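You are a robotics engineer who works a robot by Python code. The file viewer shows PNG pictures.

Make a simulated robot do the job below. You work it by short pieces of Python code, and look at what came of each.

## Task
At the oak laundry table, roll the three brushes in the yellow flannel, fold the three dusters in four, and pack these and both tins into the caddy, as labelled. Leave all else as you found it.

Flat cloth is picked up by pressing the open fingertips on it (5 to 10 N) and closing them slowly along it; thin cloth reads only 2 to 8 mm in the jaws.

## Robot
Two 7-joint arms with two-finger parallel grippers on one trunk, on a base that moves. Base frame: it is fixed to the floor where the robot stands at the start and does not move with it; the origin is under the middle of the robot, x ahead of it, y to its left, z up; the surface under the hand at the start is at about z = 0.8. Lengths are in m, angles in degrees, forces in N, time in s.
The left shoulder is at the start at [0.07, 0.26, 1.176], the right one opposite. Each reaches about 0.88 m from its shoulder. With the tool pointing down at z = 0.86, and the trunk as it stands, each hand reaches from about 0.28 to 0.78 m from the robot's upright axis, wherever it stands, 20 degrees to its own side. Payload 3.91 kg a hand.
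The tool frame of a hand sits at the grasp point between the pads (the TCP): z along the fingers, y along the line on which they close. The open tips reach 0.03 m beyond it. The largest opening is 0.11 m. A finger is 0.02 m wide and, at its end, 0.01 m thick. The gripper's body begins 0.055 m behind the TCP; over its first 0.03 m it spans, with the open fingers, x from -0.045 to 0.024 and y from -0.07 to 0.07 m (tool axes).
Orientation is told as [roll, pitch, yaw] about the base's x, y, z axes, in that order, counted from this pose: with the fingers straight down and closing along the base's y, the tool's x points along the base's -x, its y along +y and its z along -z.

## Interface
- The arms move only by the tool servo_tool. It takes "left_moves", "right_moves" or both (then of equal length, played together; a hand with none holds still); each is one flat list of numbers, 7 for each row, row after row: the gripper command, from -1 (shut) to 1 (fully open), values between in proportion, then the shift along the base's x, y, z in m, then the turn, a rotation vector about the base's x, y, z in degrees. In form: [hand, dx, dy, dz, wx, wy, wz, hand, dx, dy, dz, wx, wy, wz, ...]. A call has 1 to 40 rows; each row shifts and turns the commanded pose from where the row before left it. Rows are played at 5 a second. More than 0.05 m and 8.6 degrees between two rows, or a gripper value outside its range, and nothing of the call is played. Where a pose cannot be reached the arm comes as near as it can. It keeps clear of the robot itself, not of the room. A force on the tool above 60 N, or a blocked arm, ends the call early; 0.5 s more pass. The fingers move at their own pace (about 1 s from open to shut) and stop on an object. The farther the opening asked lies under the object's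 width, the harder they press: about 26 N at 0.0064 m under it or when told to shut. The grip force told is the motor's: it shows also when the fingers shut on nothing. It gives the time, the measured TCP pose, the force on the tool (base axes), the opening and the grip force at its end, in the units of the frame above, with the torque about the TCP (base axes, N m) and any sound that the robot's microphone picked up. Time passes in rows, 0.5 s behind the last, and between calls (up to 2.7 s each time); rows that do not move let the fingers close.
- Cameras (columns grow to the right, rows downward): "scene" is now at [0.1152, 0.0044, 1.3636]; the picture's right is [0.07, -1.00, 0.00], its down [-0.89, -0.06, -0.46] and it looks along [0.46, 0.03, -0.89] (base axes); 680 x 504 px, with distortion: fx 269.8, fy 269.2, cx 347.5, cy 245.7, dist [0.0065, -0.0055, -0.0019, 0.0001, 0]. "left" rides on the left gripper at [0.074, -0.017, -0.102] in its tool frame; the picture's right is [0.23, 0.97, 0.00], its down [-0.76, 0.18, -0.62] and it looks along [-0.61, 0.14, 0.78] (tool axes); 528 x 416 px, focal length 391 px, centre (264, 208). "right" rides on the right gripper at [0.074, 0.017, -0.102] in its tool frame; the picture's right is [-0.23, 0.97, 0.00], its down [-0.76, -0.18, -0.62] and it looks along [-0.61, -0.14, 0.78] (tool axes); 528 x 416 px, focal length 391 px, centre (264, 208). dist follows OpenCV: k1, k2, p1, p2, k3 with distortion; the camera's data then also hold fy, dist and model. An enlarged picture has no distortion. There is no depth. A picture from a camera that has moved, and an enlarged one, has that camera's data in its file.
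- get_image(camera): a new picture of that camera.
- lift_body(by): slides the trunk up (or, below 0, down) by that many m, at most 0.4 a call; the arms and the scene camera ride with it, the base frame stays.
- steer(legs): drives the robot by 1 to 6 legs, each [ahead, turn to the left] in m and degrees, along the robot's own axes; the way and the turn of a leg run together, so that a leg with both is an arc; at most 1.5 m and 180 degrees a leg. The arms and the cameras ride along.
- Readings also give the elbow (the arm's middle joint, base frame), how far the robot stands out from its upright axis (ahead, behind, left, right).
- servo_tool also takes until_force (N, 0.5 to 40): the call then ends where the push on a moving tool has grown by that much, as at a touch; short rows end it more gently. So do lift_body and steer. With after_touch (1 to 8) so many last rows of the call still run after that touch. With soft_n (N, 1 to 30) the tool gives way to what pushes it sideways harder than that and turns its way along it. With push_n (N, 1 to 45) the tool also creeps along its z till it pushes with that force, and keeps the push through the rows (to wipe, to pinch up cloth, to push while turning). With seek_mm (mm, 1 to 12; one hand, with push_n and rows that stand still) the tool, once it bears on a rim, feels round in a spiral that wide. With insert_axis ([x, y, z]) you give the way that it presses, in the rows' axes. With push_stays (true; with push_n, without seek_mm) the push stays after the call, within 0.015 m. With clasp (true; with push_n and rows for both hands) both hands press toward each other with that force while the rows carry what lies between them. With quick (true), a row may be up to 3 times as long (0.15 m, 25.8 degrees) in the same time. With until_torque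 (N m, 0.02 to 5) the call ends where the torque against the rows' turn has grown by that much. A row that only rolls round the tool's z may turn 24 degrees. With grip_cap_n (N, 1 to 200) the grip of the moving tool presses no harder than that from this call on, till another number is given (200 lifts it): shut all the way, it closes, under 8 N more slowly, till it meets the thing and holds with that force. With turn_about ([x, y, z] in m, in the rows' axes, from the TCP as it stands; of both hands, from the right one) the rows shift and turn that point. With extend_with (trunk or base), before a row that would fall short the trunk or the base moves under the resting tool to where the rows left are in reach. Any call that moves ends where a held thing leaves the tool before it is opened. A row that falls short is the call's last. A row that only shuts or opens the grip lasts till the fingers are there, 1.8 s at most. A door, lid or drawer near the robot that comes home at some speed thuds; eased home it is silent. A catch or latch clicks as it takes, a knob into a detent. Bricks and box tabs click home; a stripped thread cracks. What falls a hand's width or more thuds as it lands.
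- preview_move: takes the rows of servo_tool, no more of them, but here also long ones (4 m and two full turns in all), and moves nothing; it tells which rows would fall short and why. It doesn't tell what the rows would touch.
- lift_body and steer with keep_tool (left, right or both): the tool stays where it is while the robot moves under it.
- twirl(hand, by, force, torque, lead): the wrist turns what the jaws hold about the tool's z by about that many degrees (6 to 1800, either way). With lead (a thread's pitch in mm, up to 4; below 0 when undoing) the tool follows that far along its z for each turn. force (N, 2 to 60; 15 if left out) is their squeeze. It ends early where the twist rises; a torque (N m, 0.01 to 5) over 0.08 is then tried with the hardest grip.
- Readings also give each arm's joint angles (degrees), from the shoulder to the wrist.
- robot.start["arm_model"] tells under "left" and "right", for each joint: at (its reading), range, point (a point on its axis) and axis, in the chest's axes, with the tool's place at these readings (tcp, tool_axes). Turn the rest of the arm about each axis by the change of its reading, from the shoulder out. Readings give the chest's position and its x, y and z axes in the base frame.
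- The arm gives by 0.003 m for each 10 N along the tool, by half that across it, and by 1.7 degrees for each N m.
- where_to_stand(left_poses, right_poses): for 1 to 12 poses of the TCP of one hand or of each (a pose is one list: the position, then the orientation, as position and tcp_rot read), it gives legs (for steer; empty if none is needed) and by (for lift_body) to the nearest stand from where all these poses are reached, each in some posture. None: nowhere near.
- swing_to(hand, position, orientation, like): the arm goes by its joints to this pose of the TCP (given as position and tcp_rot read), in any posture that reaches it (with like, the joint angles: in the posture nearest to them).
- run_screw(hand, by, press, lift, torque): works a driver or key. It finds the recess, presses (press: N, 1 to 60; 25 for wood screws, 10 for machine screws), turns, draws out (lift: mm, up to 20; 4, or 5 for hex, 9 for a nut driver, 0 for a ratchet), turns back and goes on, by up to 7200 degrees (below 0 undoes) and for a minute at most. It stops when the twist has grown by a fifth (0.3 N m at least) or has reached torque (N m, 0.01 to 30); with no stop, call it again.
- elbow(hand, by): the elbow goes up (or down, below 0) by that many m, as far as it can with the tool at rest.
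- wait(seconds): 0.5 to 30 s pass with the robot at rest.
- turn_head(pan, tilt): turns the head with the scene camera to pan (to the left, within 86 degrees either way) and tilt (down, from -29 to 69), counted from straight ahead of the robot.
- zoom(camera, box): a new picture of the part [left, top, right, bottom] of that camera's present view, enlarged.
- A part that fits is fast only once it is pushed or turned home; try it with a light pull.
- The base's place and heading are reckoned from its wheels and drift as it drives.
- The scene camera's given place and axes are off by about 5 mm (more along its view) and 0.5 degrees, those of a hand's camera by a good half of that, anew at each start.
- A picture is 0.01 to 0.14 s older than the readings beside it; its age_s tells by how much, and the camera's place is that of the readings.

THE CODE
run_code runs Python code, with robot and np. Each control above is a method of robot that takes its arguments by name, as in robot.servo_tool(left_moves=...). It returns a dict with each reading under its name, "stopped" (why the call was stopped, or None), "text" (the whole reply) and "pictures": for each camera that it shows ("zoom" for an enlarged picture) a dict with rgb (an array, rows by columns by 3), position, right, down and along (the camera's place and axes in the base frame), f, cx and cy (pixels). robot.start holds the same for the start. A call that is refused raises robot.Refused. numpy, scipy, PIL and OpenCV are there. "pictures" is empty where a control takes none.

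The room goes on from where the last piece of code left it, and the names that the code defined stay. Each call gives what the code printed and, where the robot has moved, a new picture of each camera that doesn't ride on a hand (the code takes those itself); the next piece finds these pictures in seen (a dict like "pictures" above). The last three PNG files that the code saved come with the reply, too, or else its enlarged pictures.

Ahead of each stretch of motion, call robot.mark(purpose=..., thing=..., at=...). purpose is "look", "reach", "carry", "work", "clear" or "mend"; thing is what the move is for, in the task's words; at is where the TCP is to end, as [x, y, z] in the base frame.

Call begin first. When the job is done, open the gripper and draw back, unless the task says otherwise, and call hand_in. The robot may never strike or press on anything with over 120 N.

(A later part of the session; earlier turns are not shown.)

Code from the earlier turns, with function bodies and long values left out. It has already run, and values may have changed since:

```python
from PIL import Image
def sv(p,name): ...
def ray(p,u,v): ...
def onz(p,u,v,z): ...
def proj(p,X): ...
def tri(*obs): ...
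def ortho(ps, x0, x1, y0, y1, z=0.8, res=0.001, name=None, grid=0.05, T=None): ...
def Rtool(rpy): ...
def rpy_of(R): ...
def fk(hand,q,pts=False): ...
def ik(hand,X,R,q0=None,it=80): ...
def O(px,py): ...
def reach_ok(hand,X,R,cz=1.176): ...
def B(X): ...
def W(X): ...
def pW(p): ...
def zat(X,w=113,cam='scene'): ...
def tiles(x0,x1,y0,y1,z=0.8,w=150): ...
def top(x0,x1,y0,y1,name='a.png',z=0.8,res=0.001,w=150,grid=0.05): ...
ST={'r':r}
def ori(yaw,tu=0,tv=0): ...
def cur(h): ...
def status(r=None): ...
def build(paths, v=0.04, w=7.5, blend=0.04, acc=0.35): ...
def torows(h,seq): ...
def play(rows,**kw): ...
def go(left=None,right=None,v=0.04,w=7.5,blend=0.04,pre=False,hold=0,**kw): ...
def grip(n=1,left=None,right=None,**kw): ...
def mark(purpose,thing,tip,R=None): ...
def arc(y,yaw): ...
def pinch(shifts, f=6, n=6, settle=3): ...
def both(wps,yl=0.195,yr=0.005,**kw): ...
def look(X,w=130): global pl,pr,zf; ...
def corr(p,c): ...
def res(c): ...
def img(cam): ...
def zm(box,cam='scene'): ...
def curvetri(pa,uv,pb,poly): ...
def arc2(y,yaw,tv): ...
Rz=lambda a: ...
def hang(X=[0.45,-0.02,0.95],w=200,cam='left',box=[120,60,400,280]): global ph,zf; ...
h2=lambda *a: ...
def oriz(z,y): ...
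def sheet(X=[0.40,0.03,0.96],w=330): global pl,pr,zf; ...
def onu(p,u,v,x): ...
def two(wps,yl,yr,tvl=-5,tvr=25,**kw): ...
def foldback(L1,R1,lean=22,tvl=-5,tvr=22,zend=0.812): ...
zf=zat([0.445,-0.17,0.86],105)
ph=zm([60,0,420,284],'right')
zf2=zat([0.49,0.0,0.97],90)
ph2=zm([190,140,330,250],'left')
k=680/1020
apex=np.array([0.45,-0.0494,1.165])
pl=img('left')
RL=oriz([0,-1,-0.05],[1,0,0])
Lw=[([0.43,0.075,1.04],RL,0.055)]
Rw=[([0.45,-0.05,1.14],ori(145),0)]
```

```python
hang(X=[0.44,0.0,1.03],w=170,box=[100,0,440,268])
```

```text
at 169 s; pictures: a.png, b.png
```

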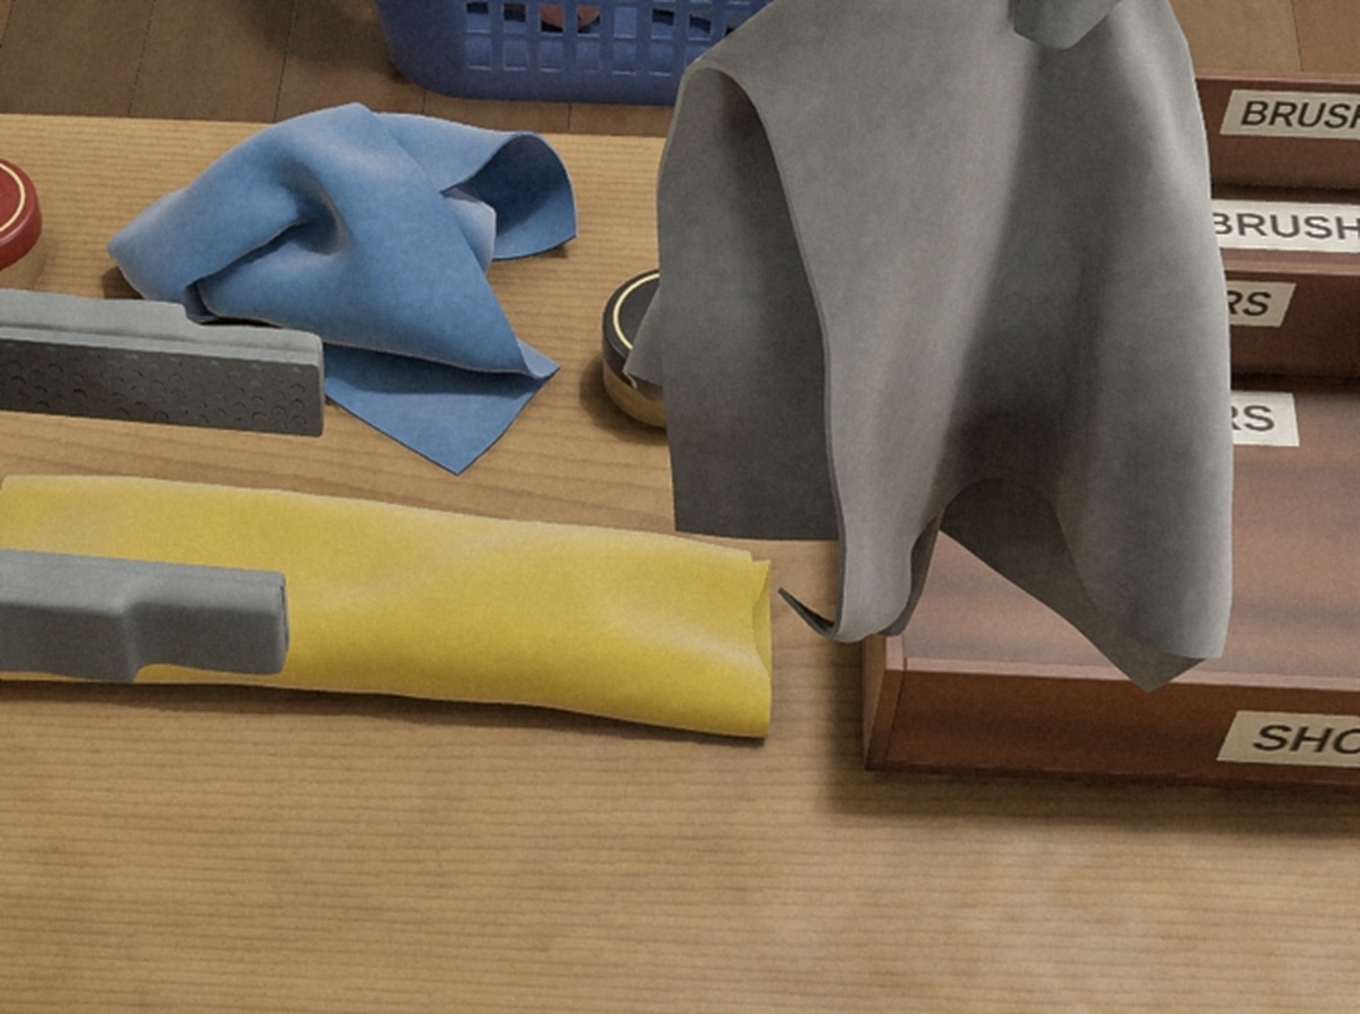

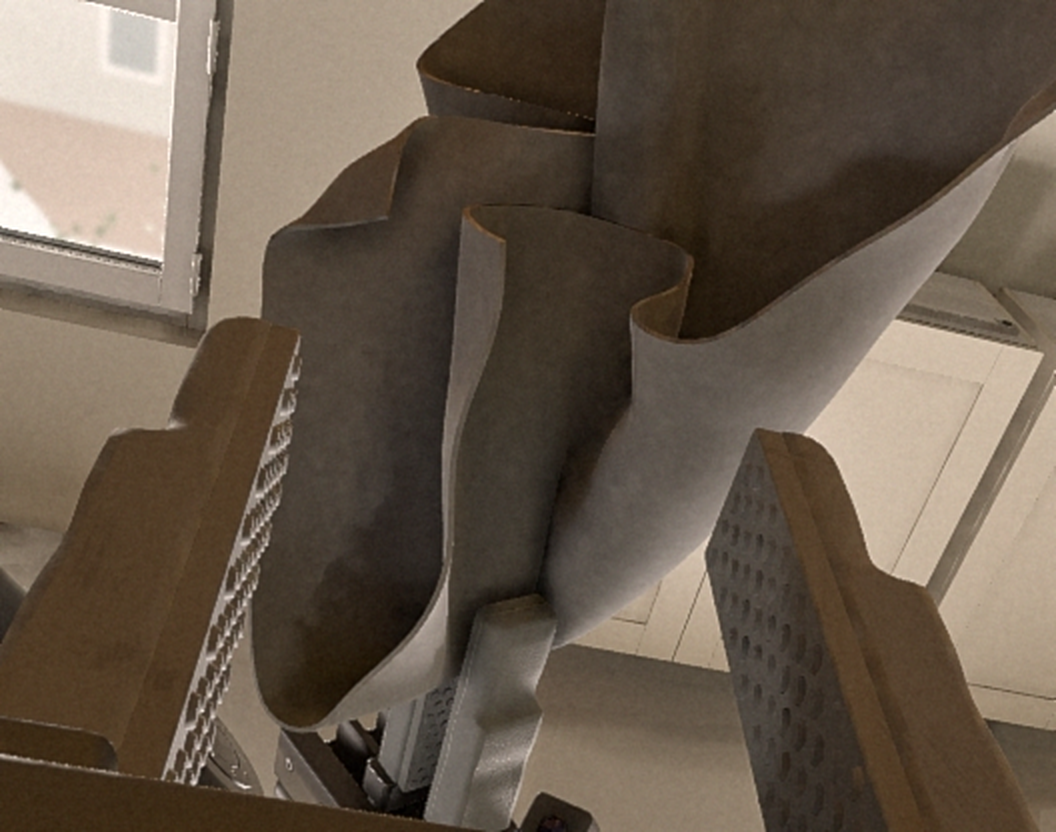

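```python
E=tri((zf,*h2(677,531)),(ph,*h2(506,240)));print('E',E)
print(curvetri(ph,h2(468,213),zf,[h2(677,531),h2(835,541),h2(950,545)]))
for uv in[(495,330),(460,430)]:print(curvetri(ph,h2(*uv),zf,[h2(677,531),h2(663,380),h2(658,200),h2(685,70)]))
```

```text
E (array([0.4296, 0.0011, 1.0354]), [0.0007, 0.0007])
(array([ 0.4239, -0.0227,  1.0397]), np.float64(0.0001))
(array([0.4317, 0.0032, 1.0513]), np.float64(0.0004))
(array([0.4293, 0.0053, 1.0704]), np.float64(0.0001))
at 169 s; pictures: none, as the robot has not moved
```

```python
RL=oriz([-0.12,-1,0.05],[1,-0.12,0])
go(left=[([0.432,0.03,1.042],RL,0.045),([0.4265,-0.017,1.0435],RL,0.04)],v=0.02,hold=1)
ph=zm([100,0,440,268],'left');sv(ph,'c.png')
grip(2,left=0.0);grip(1,left=0.0)
status()
hang(X=[0.44,0.0,1.03],w=170,box=[100,0,440,268])
```

```text
t 173.9 stopped None chest z 1.1759
left tip [ 0.427  -0.0169  1.0443] rpy [-177.8  -87.4   80.9] F [ 0.3  1.7 -4.3] gap 0.0019 grip 25.6 q [75.1, 41.9, -98.4, 117.4, 6.6, 22.2, 71.4]
right tip [ 0.4505 -0.0499  1.1402] rpy [  0.   -0.1 145. ] F [ 0.   0.5 -0.2] gap 0.0095 grip 24.0 q [138.9, 6.8, -109.6, 100.3, -67.4, 45.4, 39.5]
  > left joints allow a turn about the tool's z of: [250.0, -100.0]
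at 174 s; pictures: scene, c.png, a.png, b.png
```

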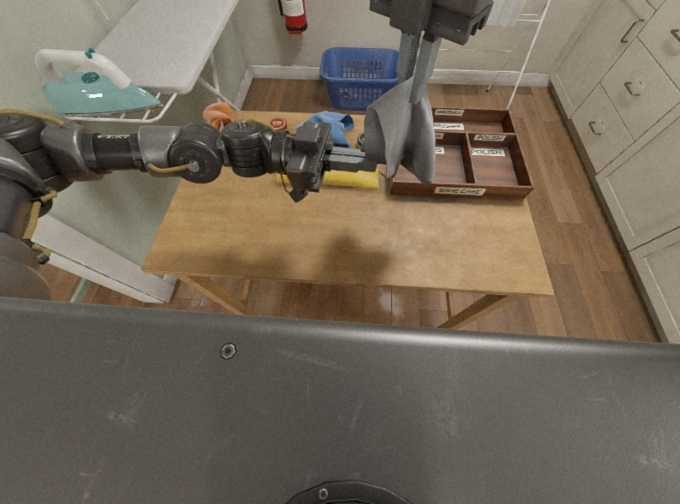

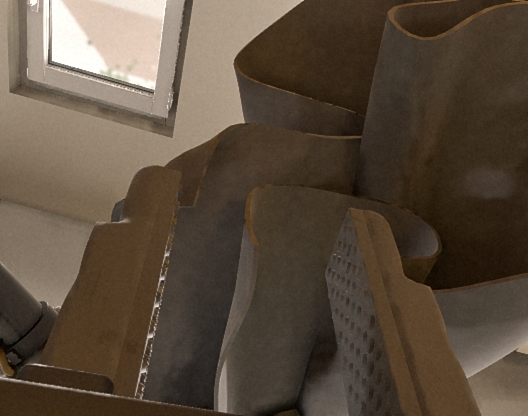

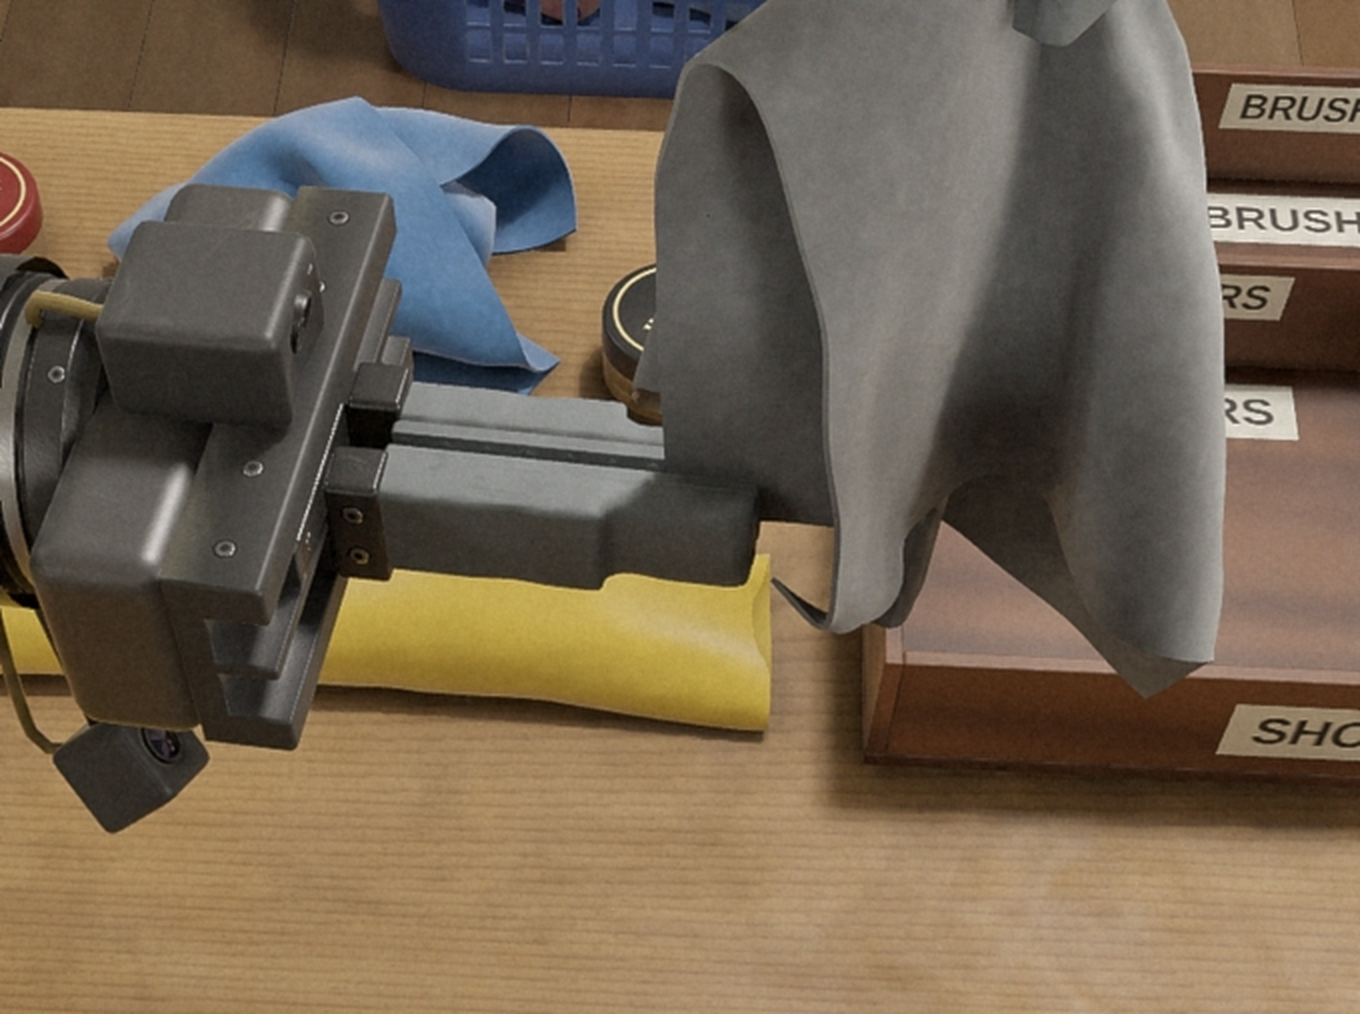

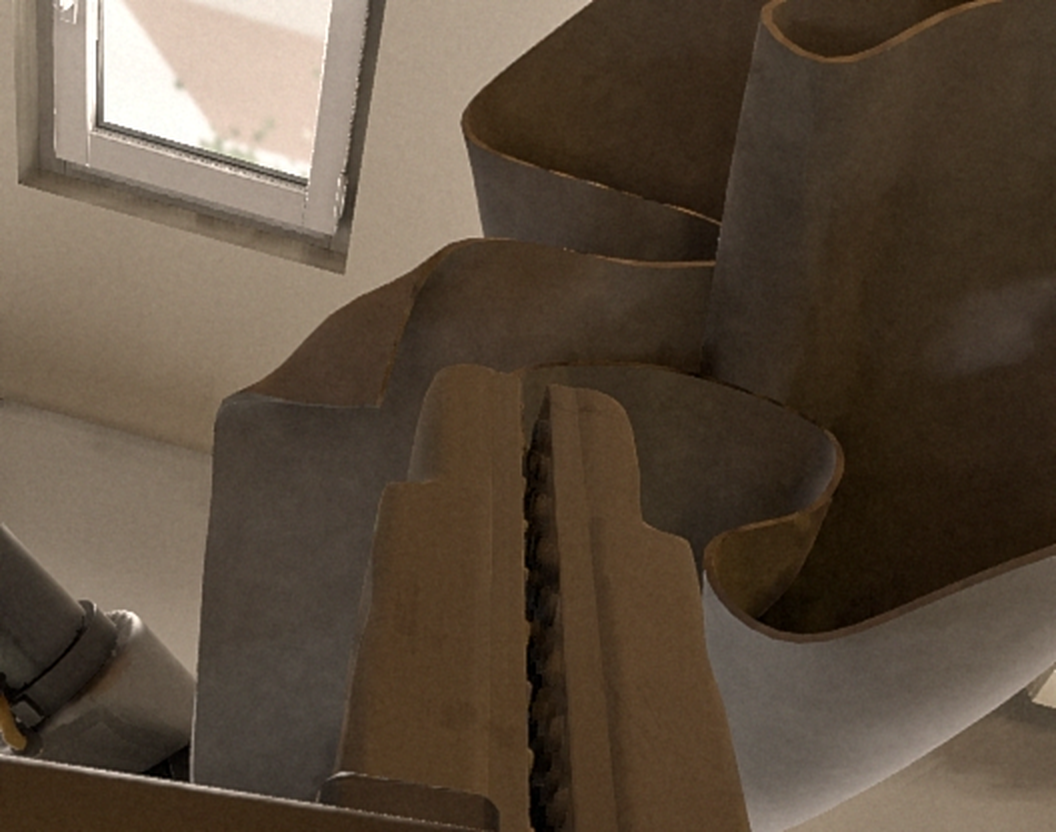

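```python
mark('mend','grey duster',[0.44,0.05,1.21])
L1=[([0.43,0.03,1.07],ori(-92,0,-62),0),([0.44,0.045,1.125],ori(-90,0,-30),0)]
R1=[([0.45,-0.052,1.13],ori(130,0,8),0),([0.45,-0.06,1.11],ori(110,0,20),0)]
RRw=oriz([0,1,-0.35],[-1,0,0])
L2=[([0.44,0.05,1.17],ori(-90,0,-15),0),([0.44,0.05,1.21],ori(-90,0,-5),0)]
R2=[([0.45,-0.12,1.13],ori(100,0,35),0.05),([0.44,-0.16,0.98],RRw,0.055)]
go(left=L1+L2,right=R1+R2,pre=True)
go(left=L1,right=R1,v=0.03)
grip(1,right=0.045)
go(left=L2,right=R2,v=0.03,hold=2)
status()
```

```text
17 rows: every row is in reach
t 180.8 stopped None chest z 1.1755
left tip [0.4406 0.05   1.2096] rpy [ -0.1  -4.7 -90.1] F [-0.1 -0.  -0.6] gap 0.0019 grip 25.7 q [146.0, 8.6, -109.6, 95.5, -67.3, 54.4, 90.2]
right tip [ 0.4398 -0.1603  0.9791] rpy [ -0.1 -70.6  90. ] F [0.1 0.4 0.1] gap 0.053 grip 0.1 q [84.3, 65.9, -102.0, 119.6, -15.8, 29.9, 64.8]
  > left joints allow a turn about the tool's z of: [280.0, -80.0]
  > right joints allow a turn about the tool's z of: [100.0, -240.0]
at 181 s; pictures: scene
```

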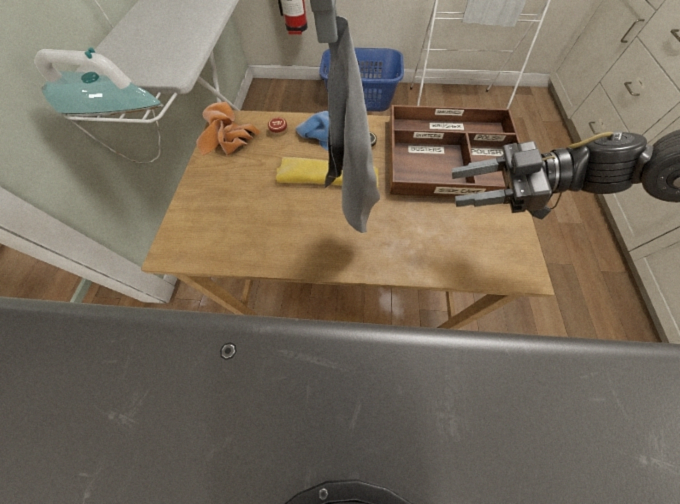

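```python
hang(X=[0.44,0.04,1.02],w=280,cam='right',box=[70,0,450,300])
```

```text
at 184 s; pictures: a.png, b.png
```

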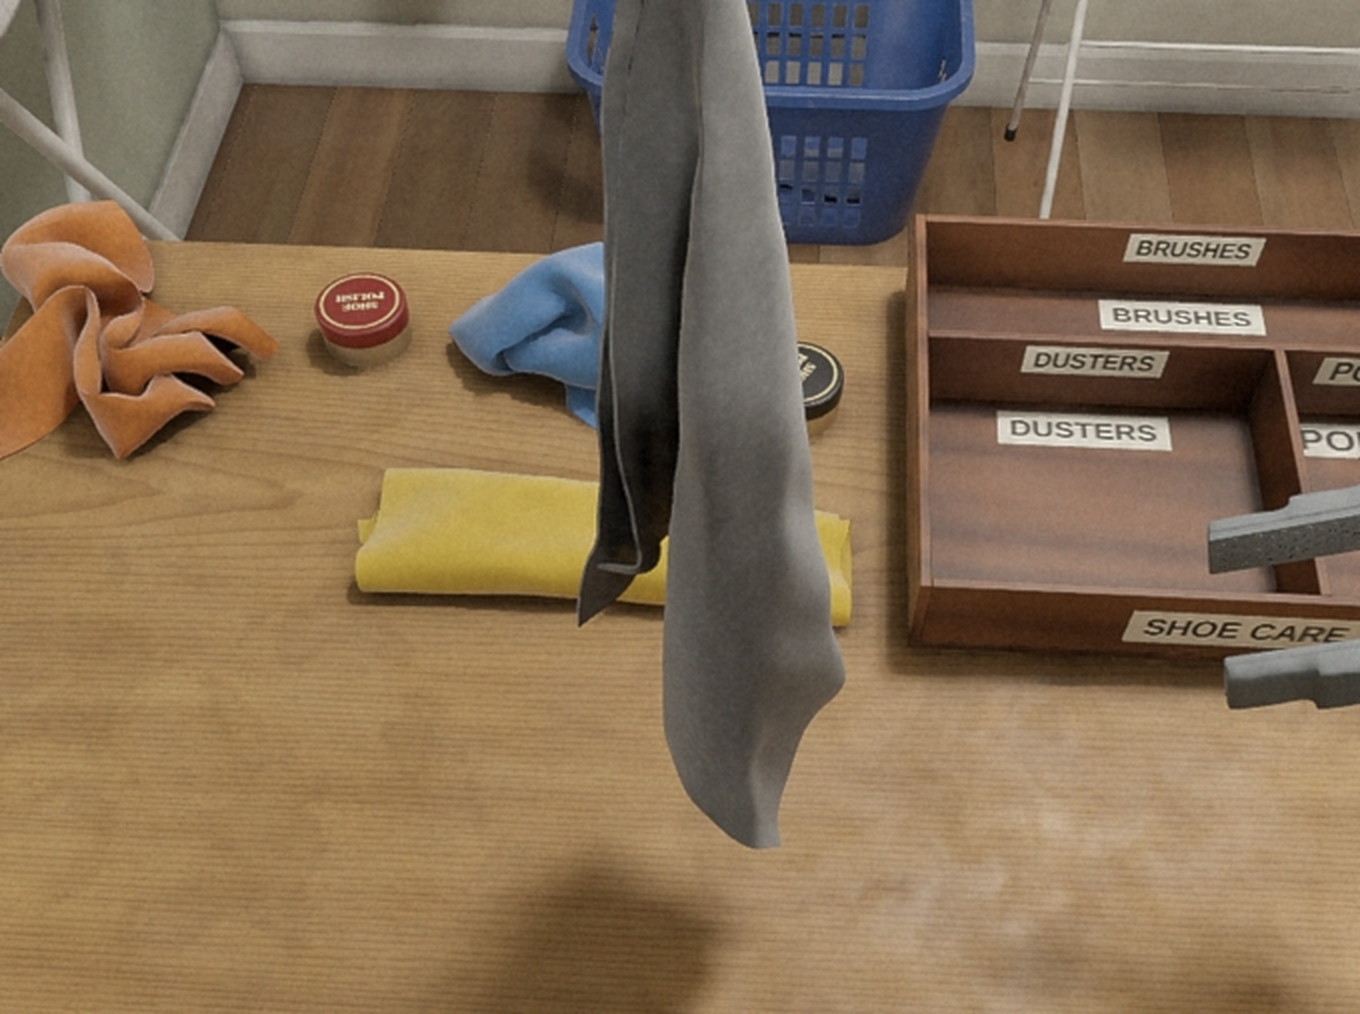

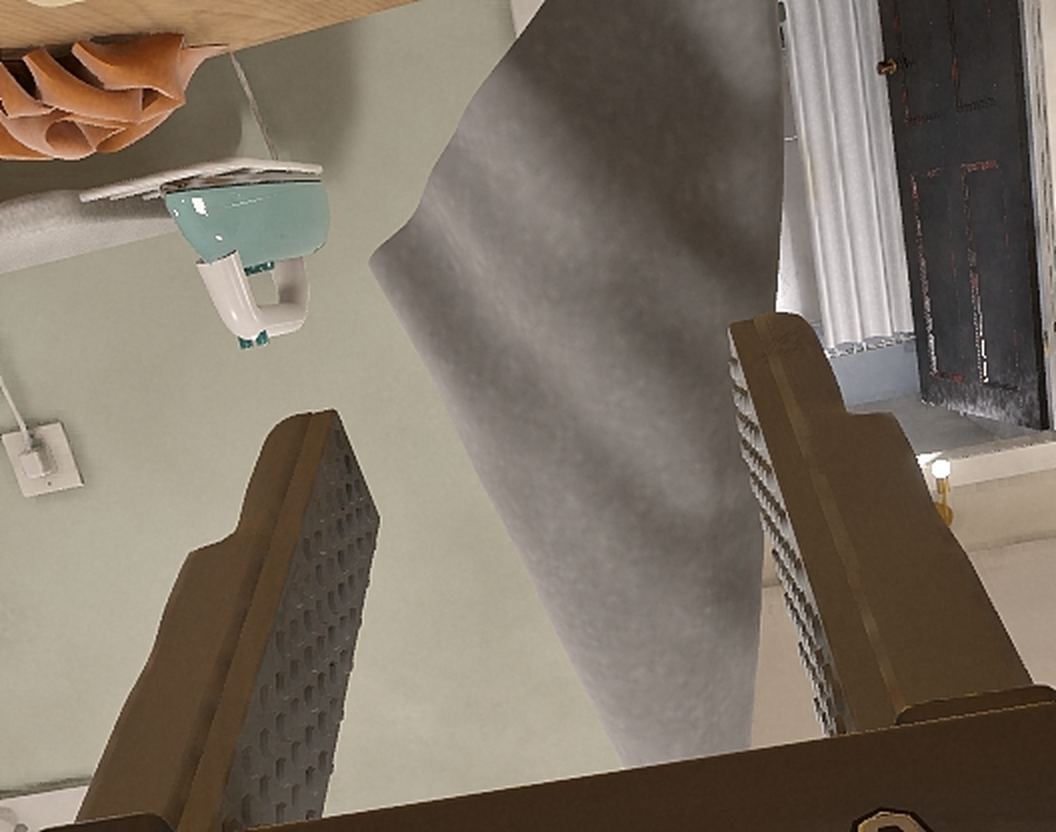

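```python
Lw=[([0.45,0.05,1.21],ori(-14),0)]
go(left=Lw,pre=True)
mark('mend','grey duster',[0.45,0.05,1.21])
go(left=Lw,right=[([0.43,-0.12,0.975],oriz([0,1,-0.25],[-1,0,0]),0.055)],w=7,hold=2)
status()
```

```text
12 rows: every row is in reach
t 187.2 stopped None chest z 1.1743
left tip [0.4498 0.0499 1.2096] rpy [  0.1  -0.3 -14.1] F [ 0.3 -0.1 -0.5] gap 0.0019 grip 25.8 q [146.6, 3.6, -112.1, 90.3, -72.7, 56.1, 159.8]
right tip [ 0.4295 -0.1203  0.9757] rpy [  0.  -75.8  90. ] F [ 0.2 -0.2  0.2] gap 0.053 grip 0.1 q [78.7, 62.3, -101.1, 121.7, -9.0, 25.5, 64.9]
  > left joints allow a turn about the tool's z of: [360.0, -10.0]
  > right joints allow a turn about the tool's z of: [100.0, -240.0]
at 187 s; pictures: scene
```

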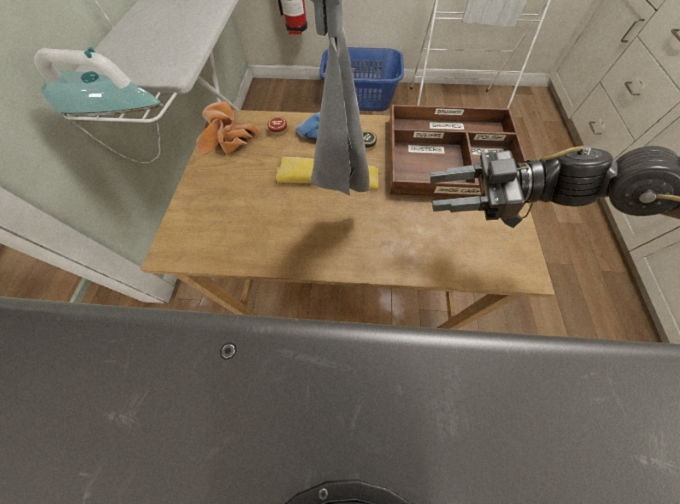

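```python
hang(X=[0.44,0.04,0.98],w=190,cam='right',box=[90,0,430,268])
```

```text
at 187 s; pictures: a.png, b.png
```

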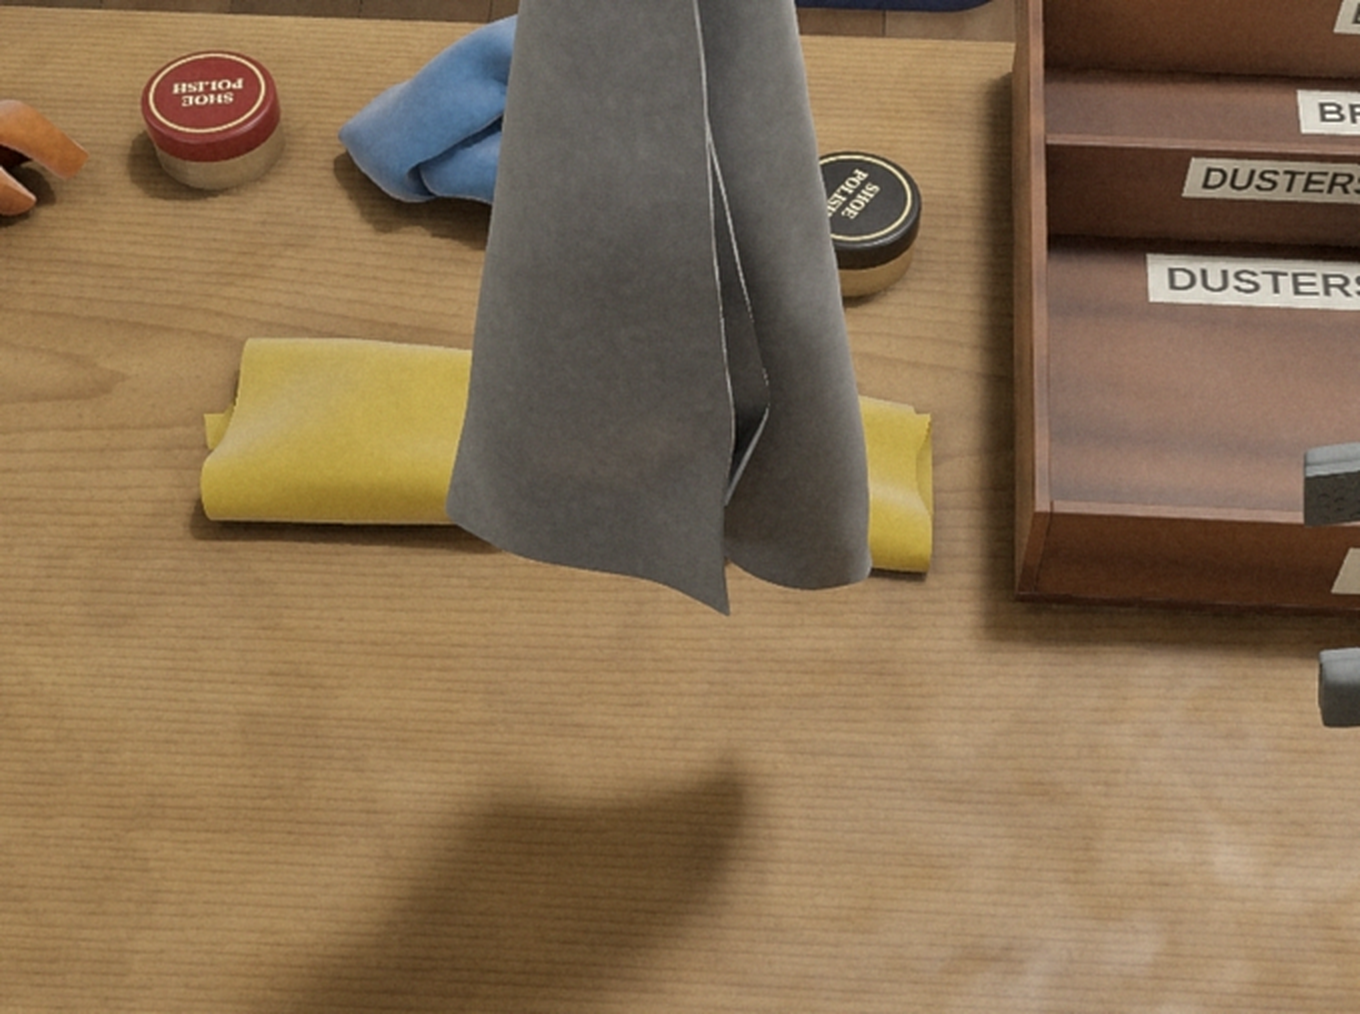

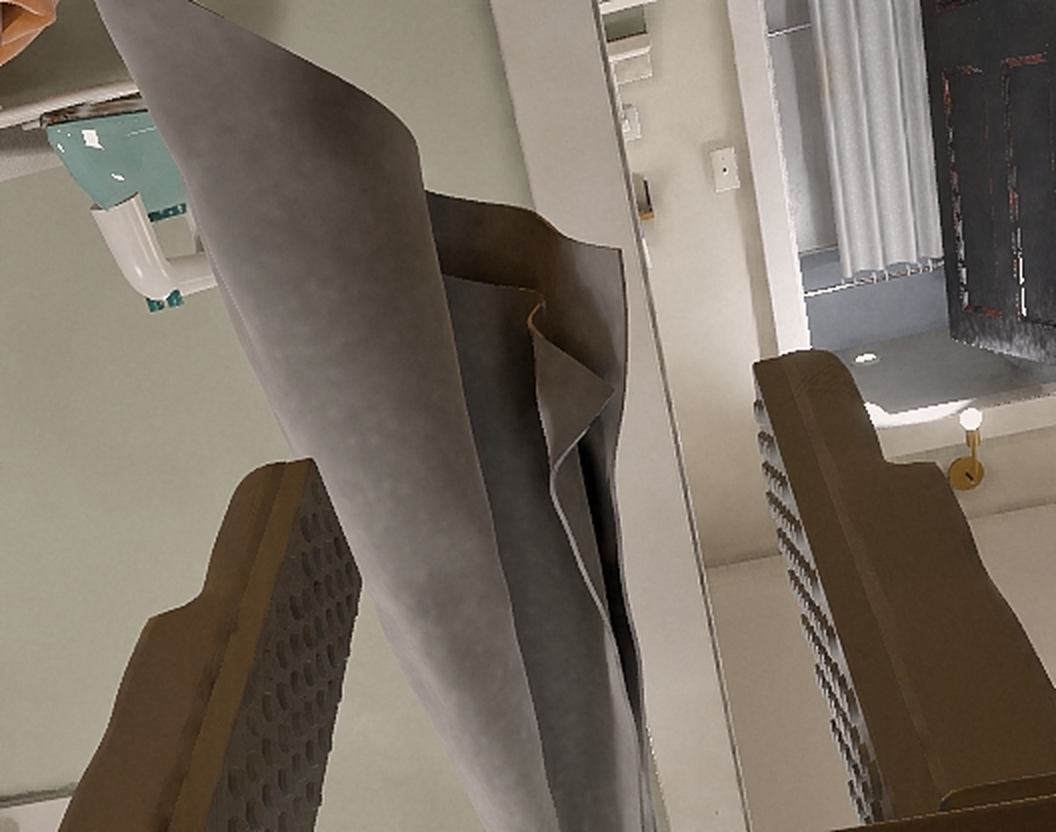

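```python
Cc=tri((zf,*h2(728,614)),(ph,*h2(621,250)));print('C',Cc)
bot=[h2(728,614),h2(680,590),h2(640,577),h2(520,558),h2(448,515)]
for uv in[(575,240),(535,211),(470,198)]:print('bot',curvetri(ph,h2(*uv),zf,bot))
upe=[h2(728,614),h2(724,510),h2(735,430),h2(722,300),h2(708,140)]
for uv in[(627,340),(617,480),(632,620)]:print('up',curvetri(ph,h2(*uv),zf,upe))
print('A fold top',tri((zf,*h2(768,400)),(ph,*h2(553,478))),'A fold low',tri((zf,*h2(728,503)),(ph,*h2(535,305))))
print('body fold',tri((zf,*h2(815,590)),(ph,*h2(412,135))))
```

```text
C (array([0.4158, 0.0269, 0.9699]), [0.0012, 0.0012])
bot (array([0.4296, 0.0851, 0.972 ]), np.float64(0.0001))
bot (array([0.439 , 0.0892, 0.9624]), np.float64(0.0001))
bot (array([0.4566, 0.1055, 0.9549]), np.float64(0.0035))
up (array([0.4193, 0.0279, 0.9913]), np.float64(0.0))
up (array([0.4284, 0.0265, 1.0244]), np.float64(0.0002))
up (array([0.4319, 0.0297, 1.0638]), np.float64(0.0004))
A fold top (array([0.4422, 0.0189, 1.0176]), [0.0011, 0.0011]) A fold low (array([0.4401, 0.0289, 0.9796]), [0.0013, 0.0013])
body fold (array([0.4531, 0.0052, 0.9353]), [0.0016, 0.0016])
at 187 s; pictures: none, as the robot has not moved
```

```python
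RR=oriz([0.12,1,0],[-1,0.12,0])
Rw=[([0.411,-0.03,0.977],RR,0.028),([0.418,0.044,0.977],RR,0.026,0.018)]
go(right=Rw,pre=True)
mark('mend','grey duster',[0.418,0.044,0.977],RR)
go(right=Rw,v=0.03,hold=1)
hang(X=[0.44,0.04,0.98],w=150,cam='right',box=[90,0,430,268])
```

```text
8 rows: every row is in reach
at 190 s; pictures: scene, a.png, b.png
```

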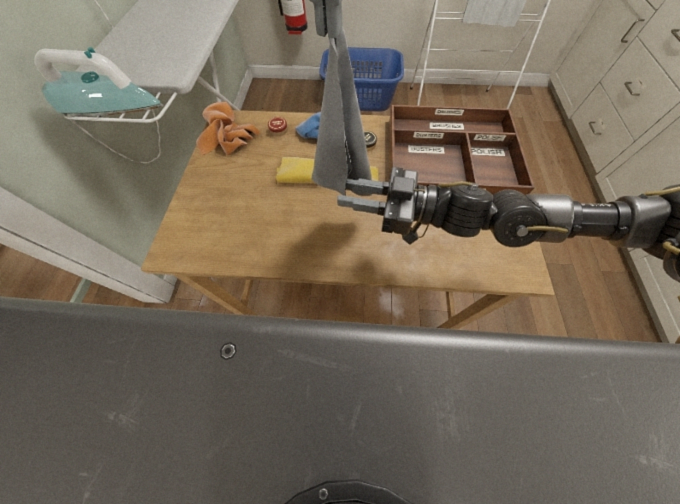

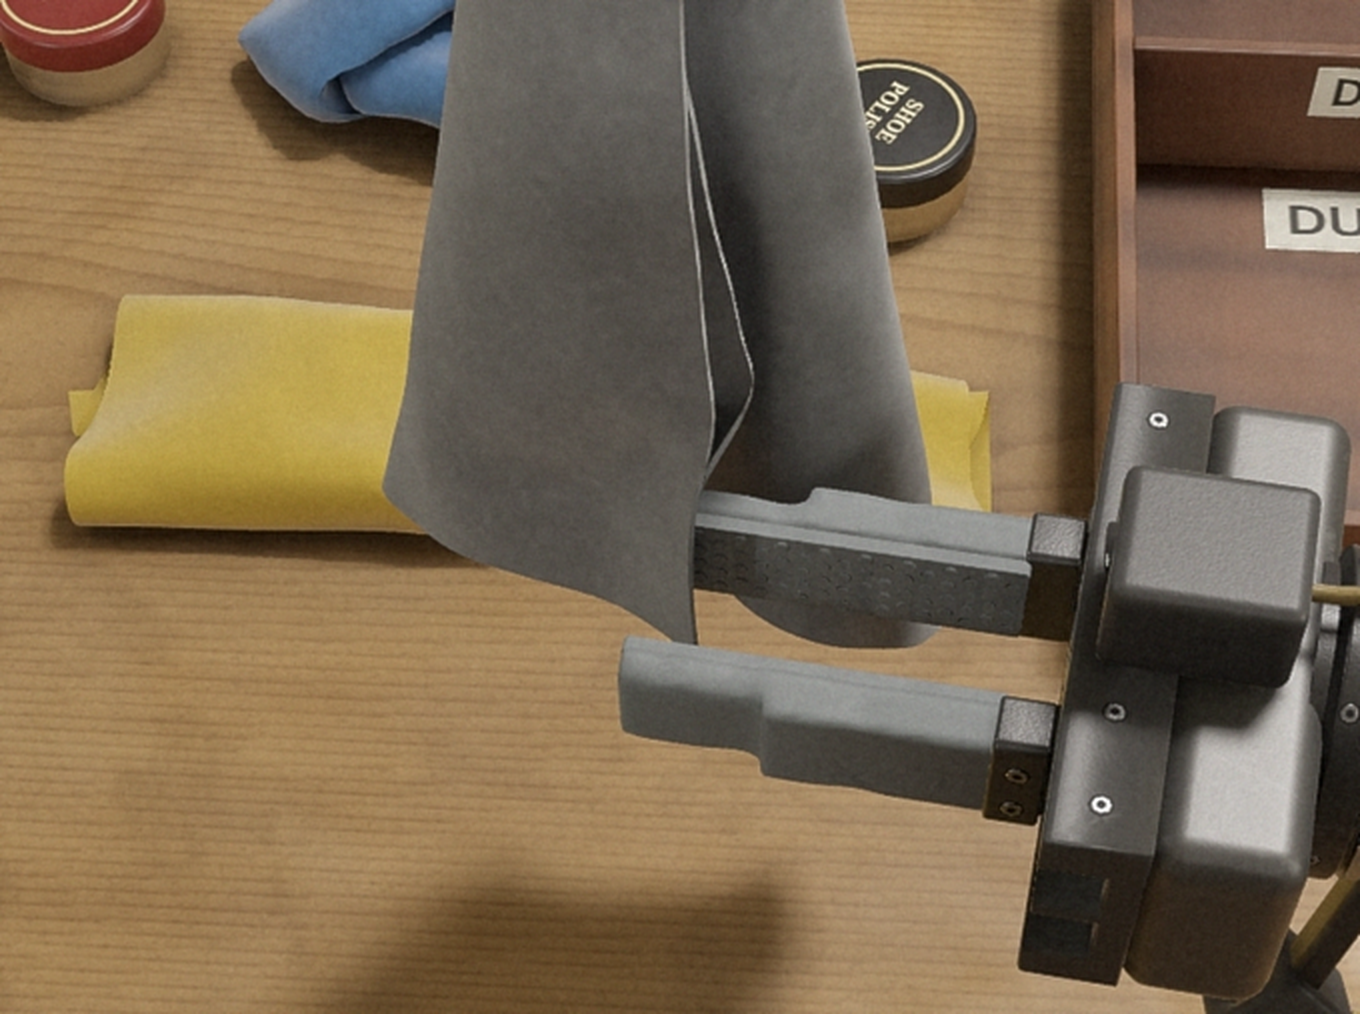

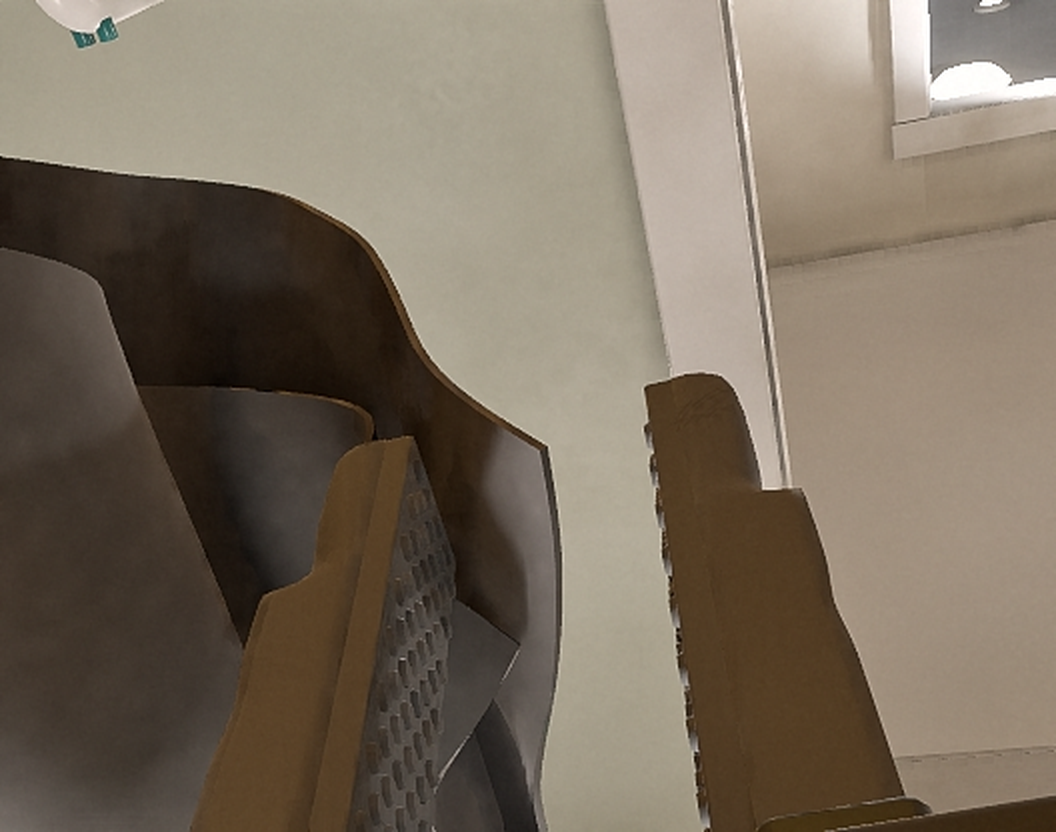

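```python
grip(2,right=0.0);grip(1,right=0.0)
status()
assert ST['r']['right_finger_gap']>0.001
Lw=[([0.43,0.12,1.16],ori(-22,0,-10),0),([0.40,0.175,1.08],ori(-32,0,-22))]
Rw=[([0.405,-0.02,1.01],ori(88,0,50),0),([0.40,-0.052,1.08],ori(90,0,6))]
go(left=Lw,right=Rw,pre=True)
mark('work','grey duster',[0.40,0.175,1.08])
go(left=Lw,right=Rw,v=0.025,w=7,blend=0.05,hold=2)
status()
sheet([0.40,0.06,0.96])
```

```text
t 192.1 stopped None chest z 1.175
left tip [0.4498 0.0499 1.2095] rpy [  0.1  -0.3 -14.1] F [ 0.3  0.  -0.4] gap 0.0019 grip 26.1 q [146.5, 3.6, -112.1, 90.4, -72.7, 55.9, 159.9]
right tip [0.4183 0.0449 0.9768] rpy [-121.3  -89.9 -155.5] F [ 0.1 -0.2  0.1] gap 0.0017 grip 25.3 q [63.7, 39.3, -99.3, 122.9, 10.9, 0.7, 58.8]
  > right joints allow a turn about the tool's z of: [110.0, -230.0]
13 rows: every row is in reach
t 196.2 stopped None chest z 1.175
left tip [0.3996 0.1758 1.0808] rpy [-18.7 -11.1 -30. ] F [-0.7  0.8 -1.7] gap 0.0019 grip 26.2 q [132.7, 44.7, -108.6, 130.3, -55.0, 30.8, 154.2]
right tip [ 0.4001 -0.0517  1.0805] rpy [-0.1 -6.3 89.9] F [ 0.1  0.3 -0.2] gap 0.0017 grip 26.0 q [133.3, 14.3, -104.8, 119.7, -58.0, 32.2, 111.9]
  > left joints allow a turn about the tool's z of: [320.0, -10.0]
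  > right joints allow a turn about the tool's z of: [60.0, -290.0]
at 200 s; pictures: scene, a.png, b.png
```

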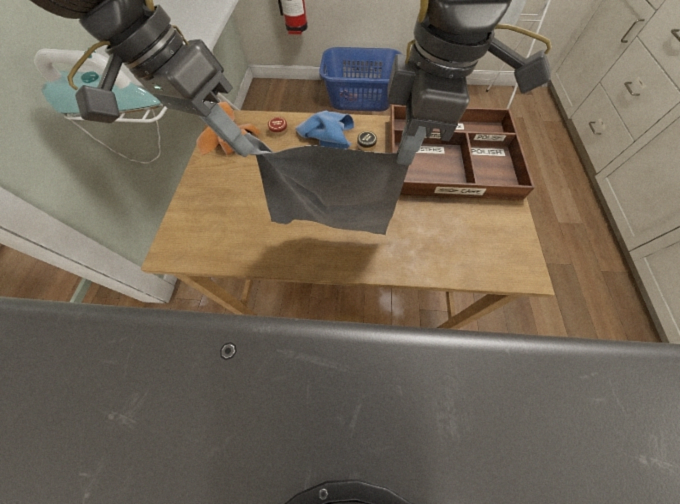

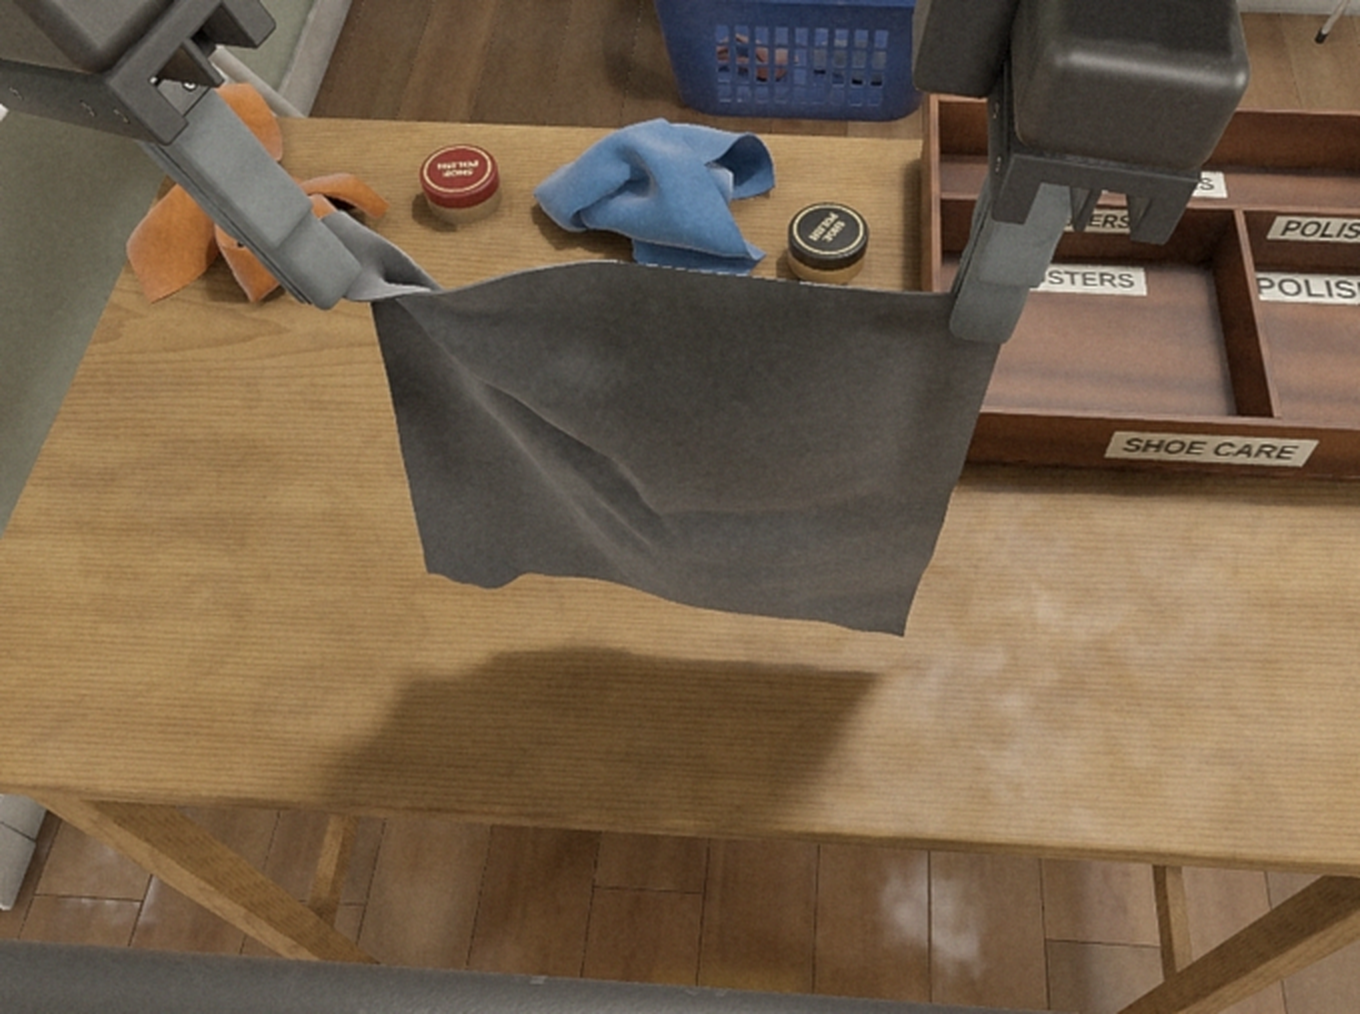

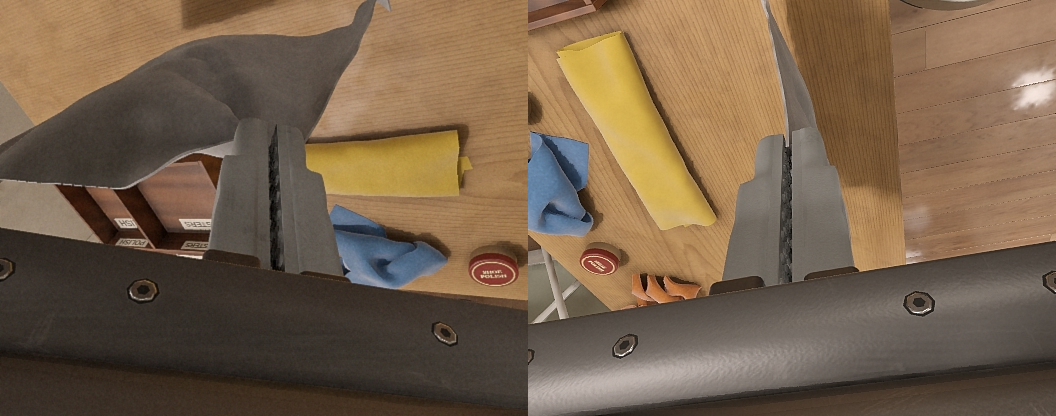

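```python
yl,yr=0.177,-0.053
def lay1(yl,yr,RL,RR,u0=0.392,z0=1.066,u1=0.573,z1=0.914,pre=False):
    pts=[(u0,z0),(u0+0.033,z0-0.036),(u0+0.108+(u1-u0-0.173)*0.6,z0-0.102),(u1,z1)]
    return go(left=[([u,yl,z],RL,0) for u,z in pts],right=[([u,yr,z],RR,0) for u,z in pts],v=0.018,blend=0.03,hold=1,pre=pre)
mark('work','grey duster',[0.573,yl,0.914])
lay1(yl,yr,ori(-28,-3,-22),ori(90,-4,5))
status()
sheet([0.48,0.06,0.84],200)
```

```text
t 203.4 stopped None chest z 1.1748
left tip [0.5728 0.1762 0.914 ] rpy [-21.   -7.7 -26.9] F [-0.5  0.6 -1.6] gap 0.0019 grip 25.8 q [107.6, 30.1, -120.7, 90.2, -48.7, 28.1, 127.6]
right tip [ 0.5724 -0.0539  0.9135] rpy [ 4.  -5.  89.9] F [0.2 0.2 0.3] gap 0.0017 grip 25.8 q [110.8, 2.5, -125.5, 79.2, -54.8, 31.5, 79.9]
  > left joints allow a turn about the tool's z of: [310.0, -50.0]
  > right joints allow a turn about the tool's z of: [100.0, -260.0]
at 204 s; pictures: scene, a.png, b.png
```

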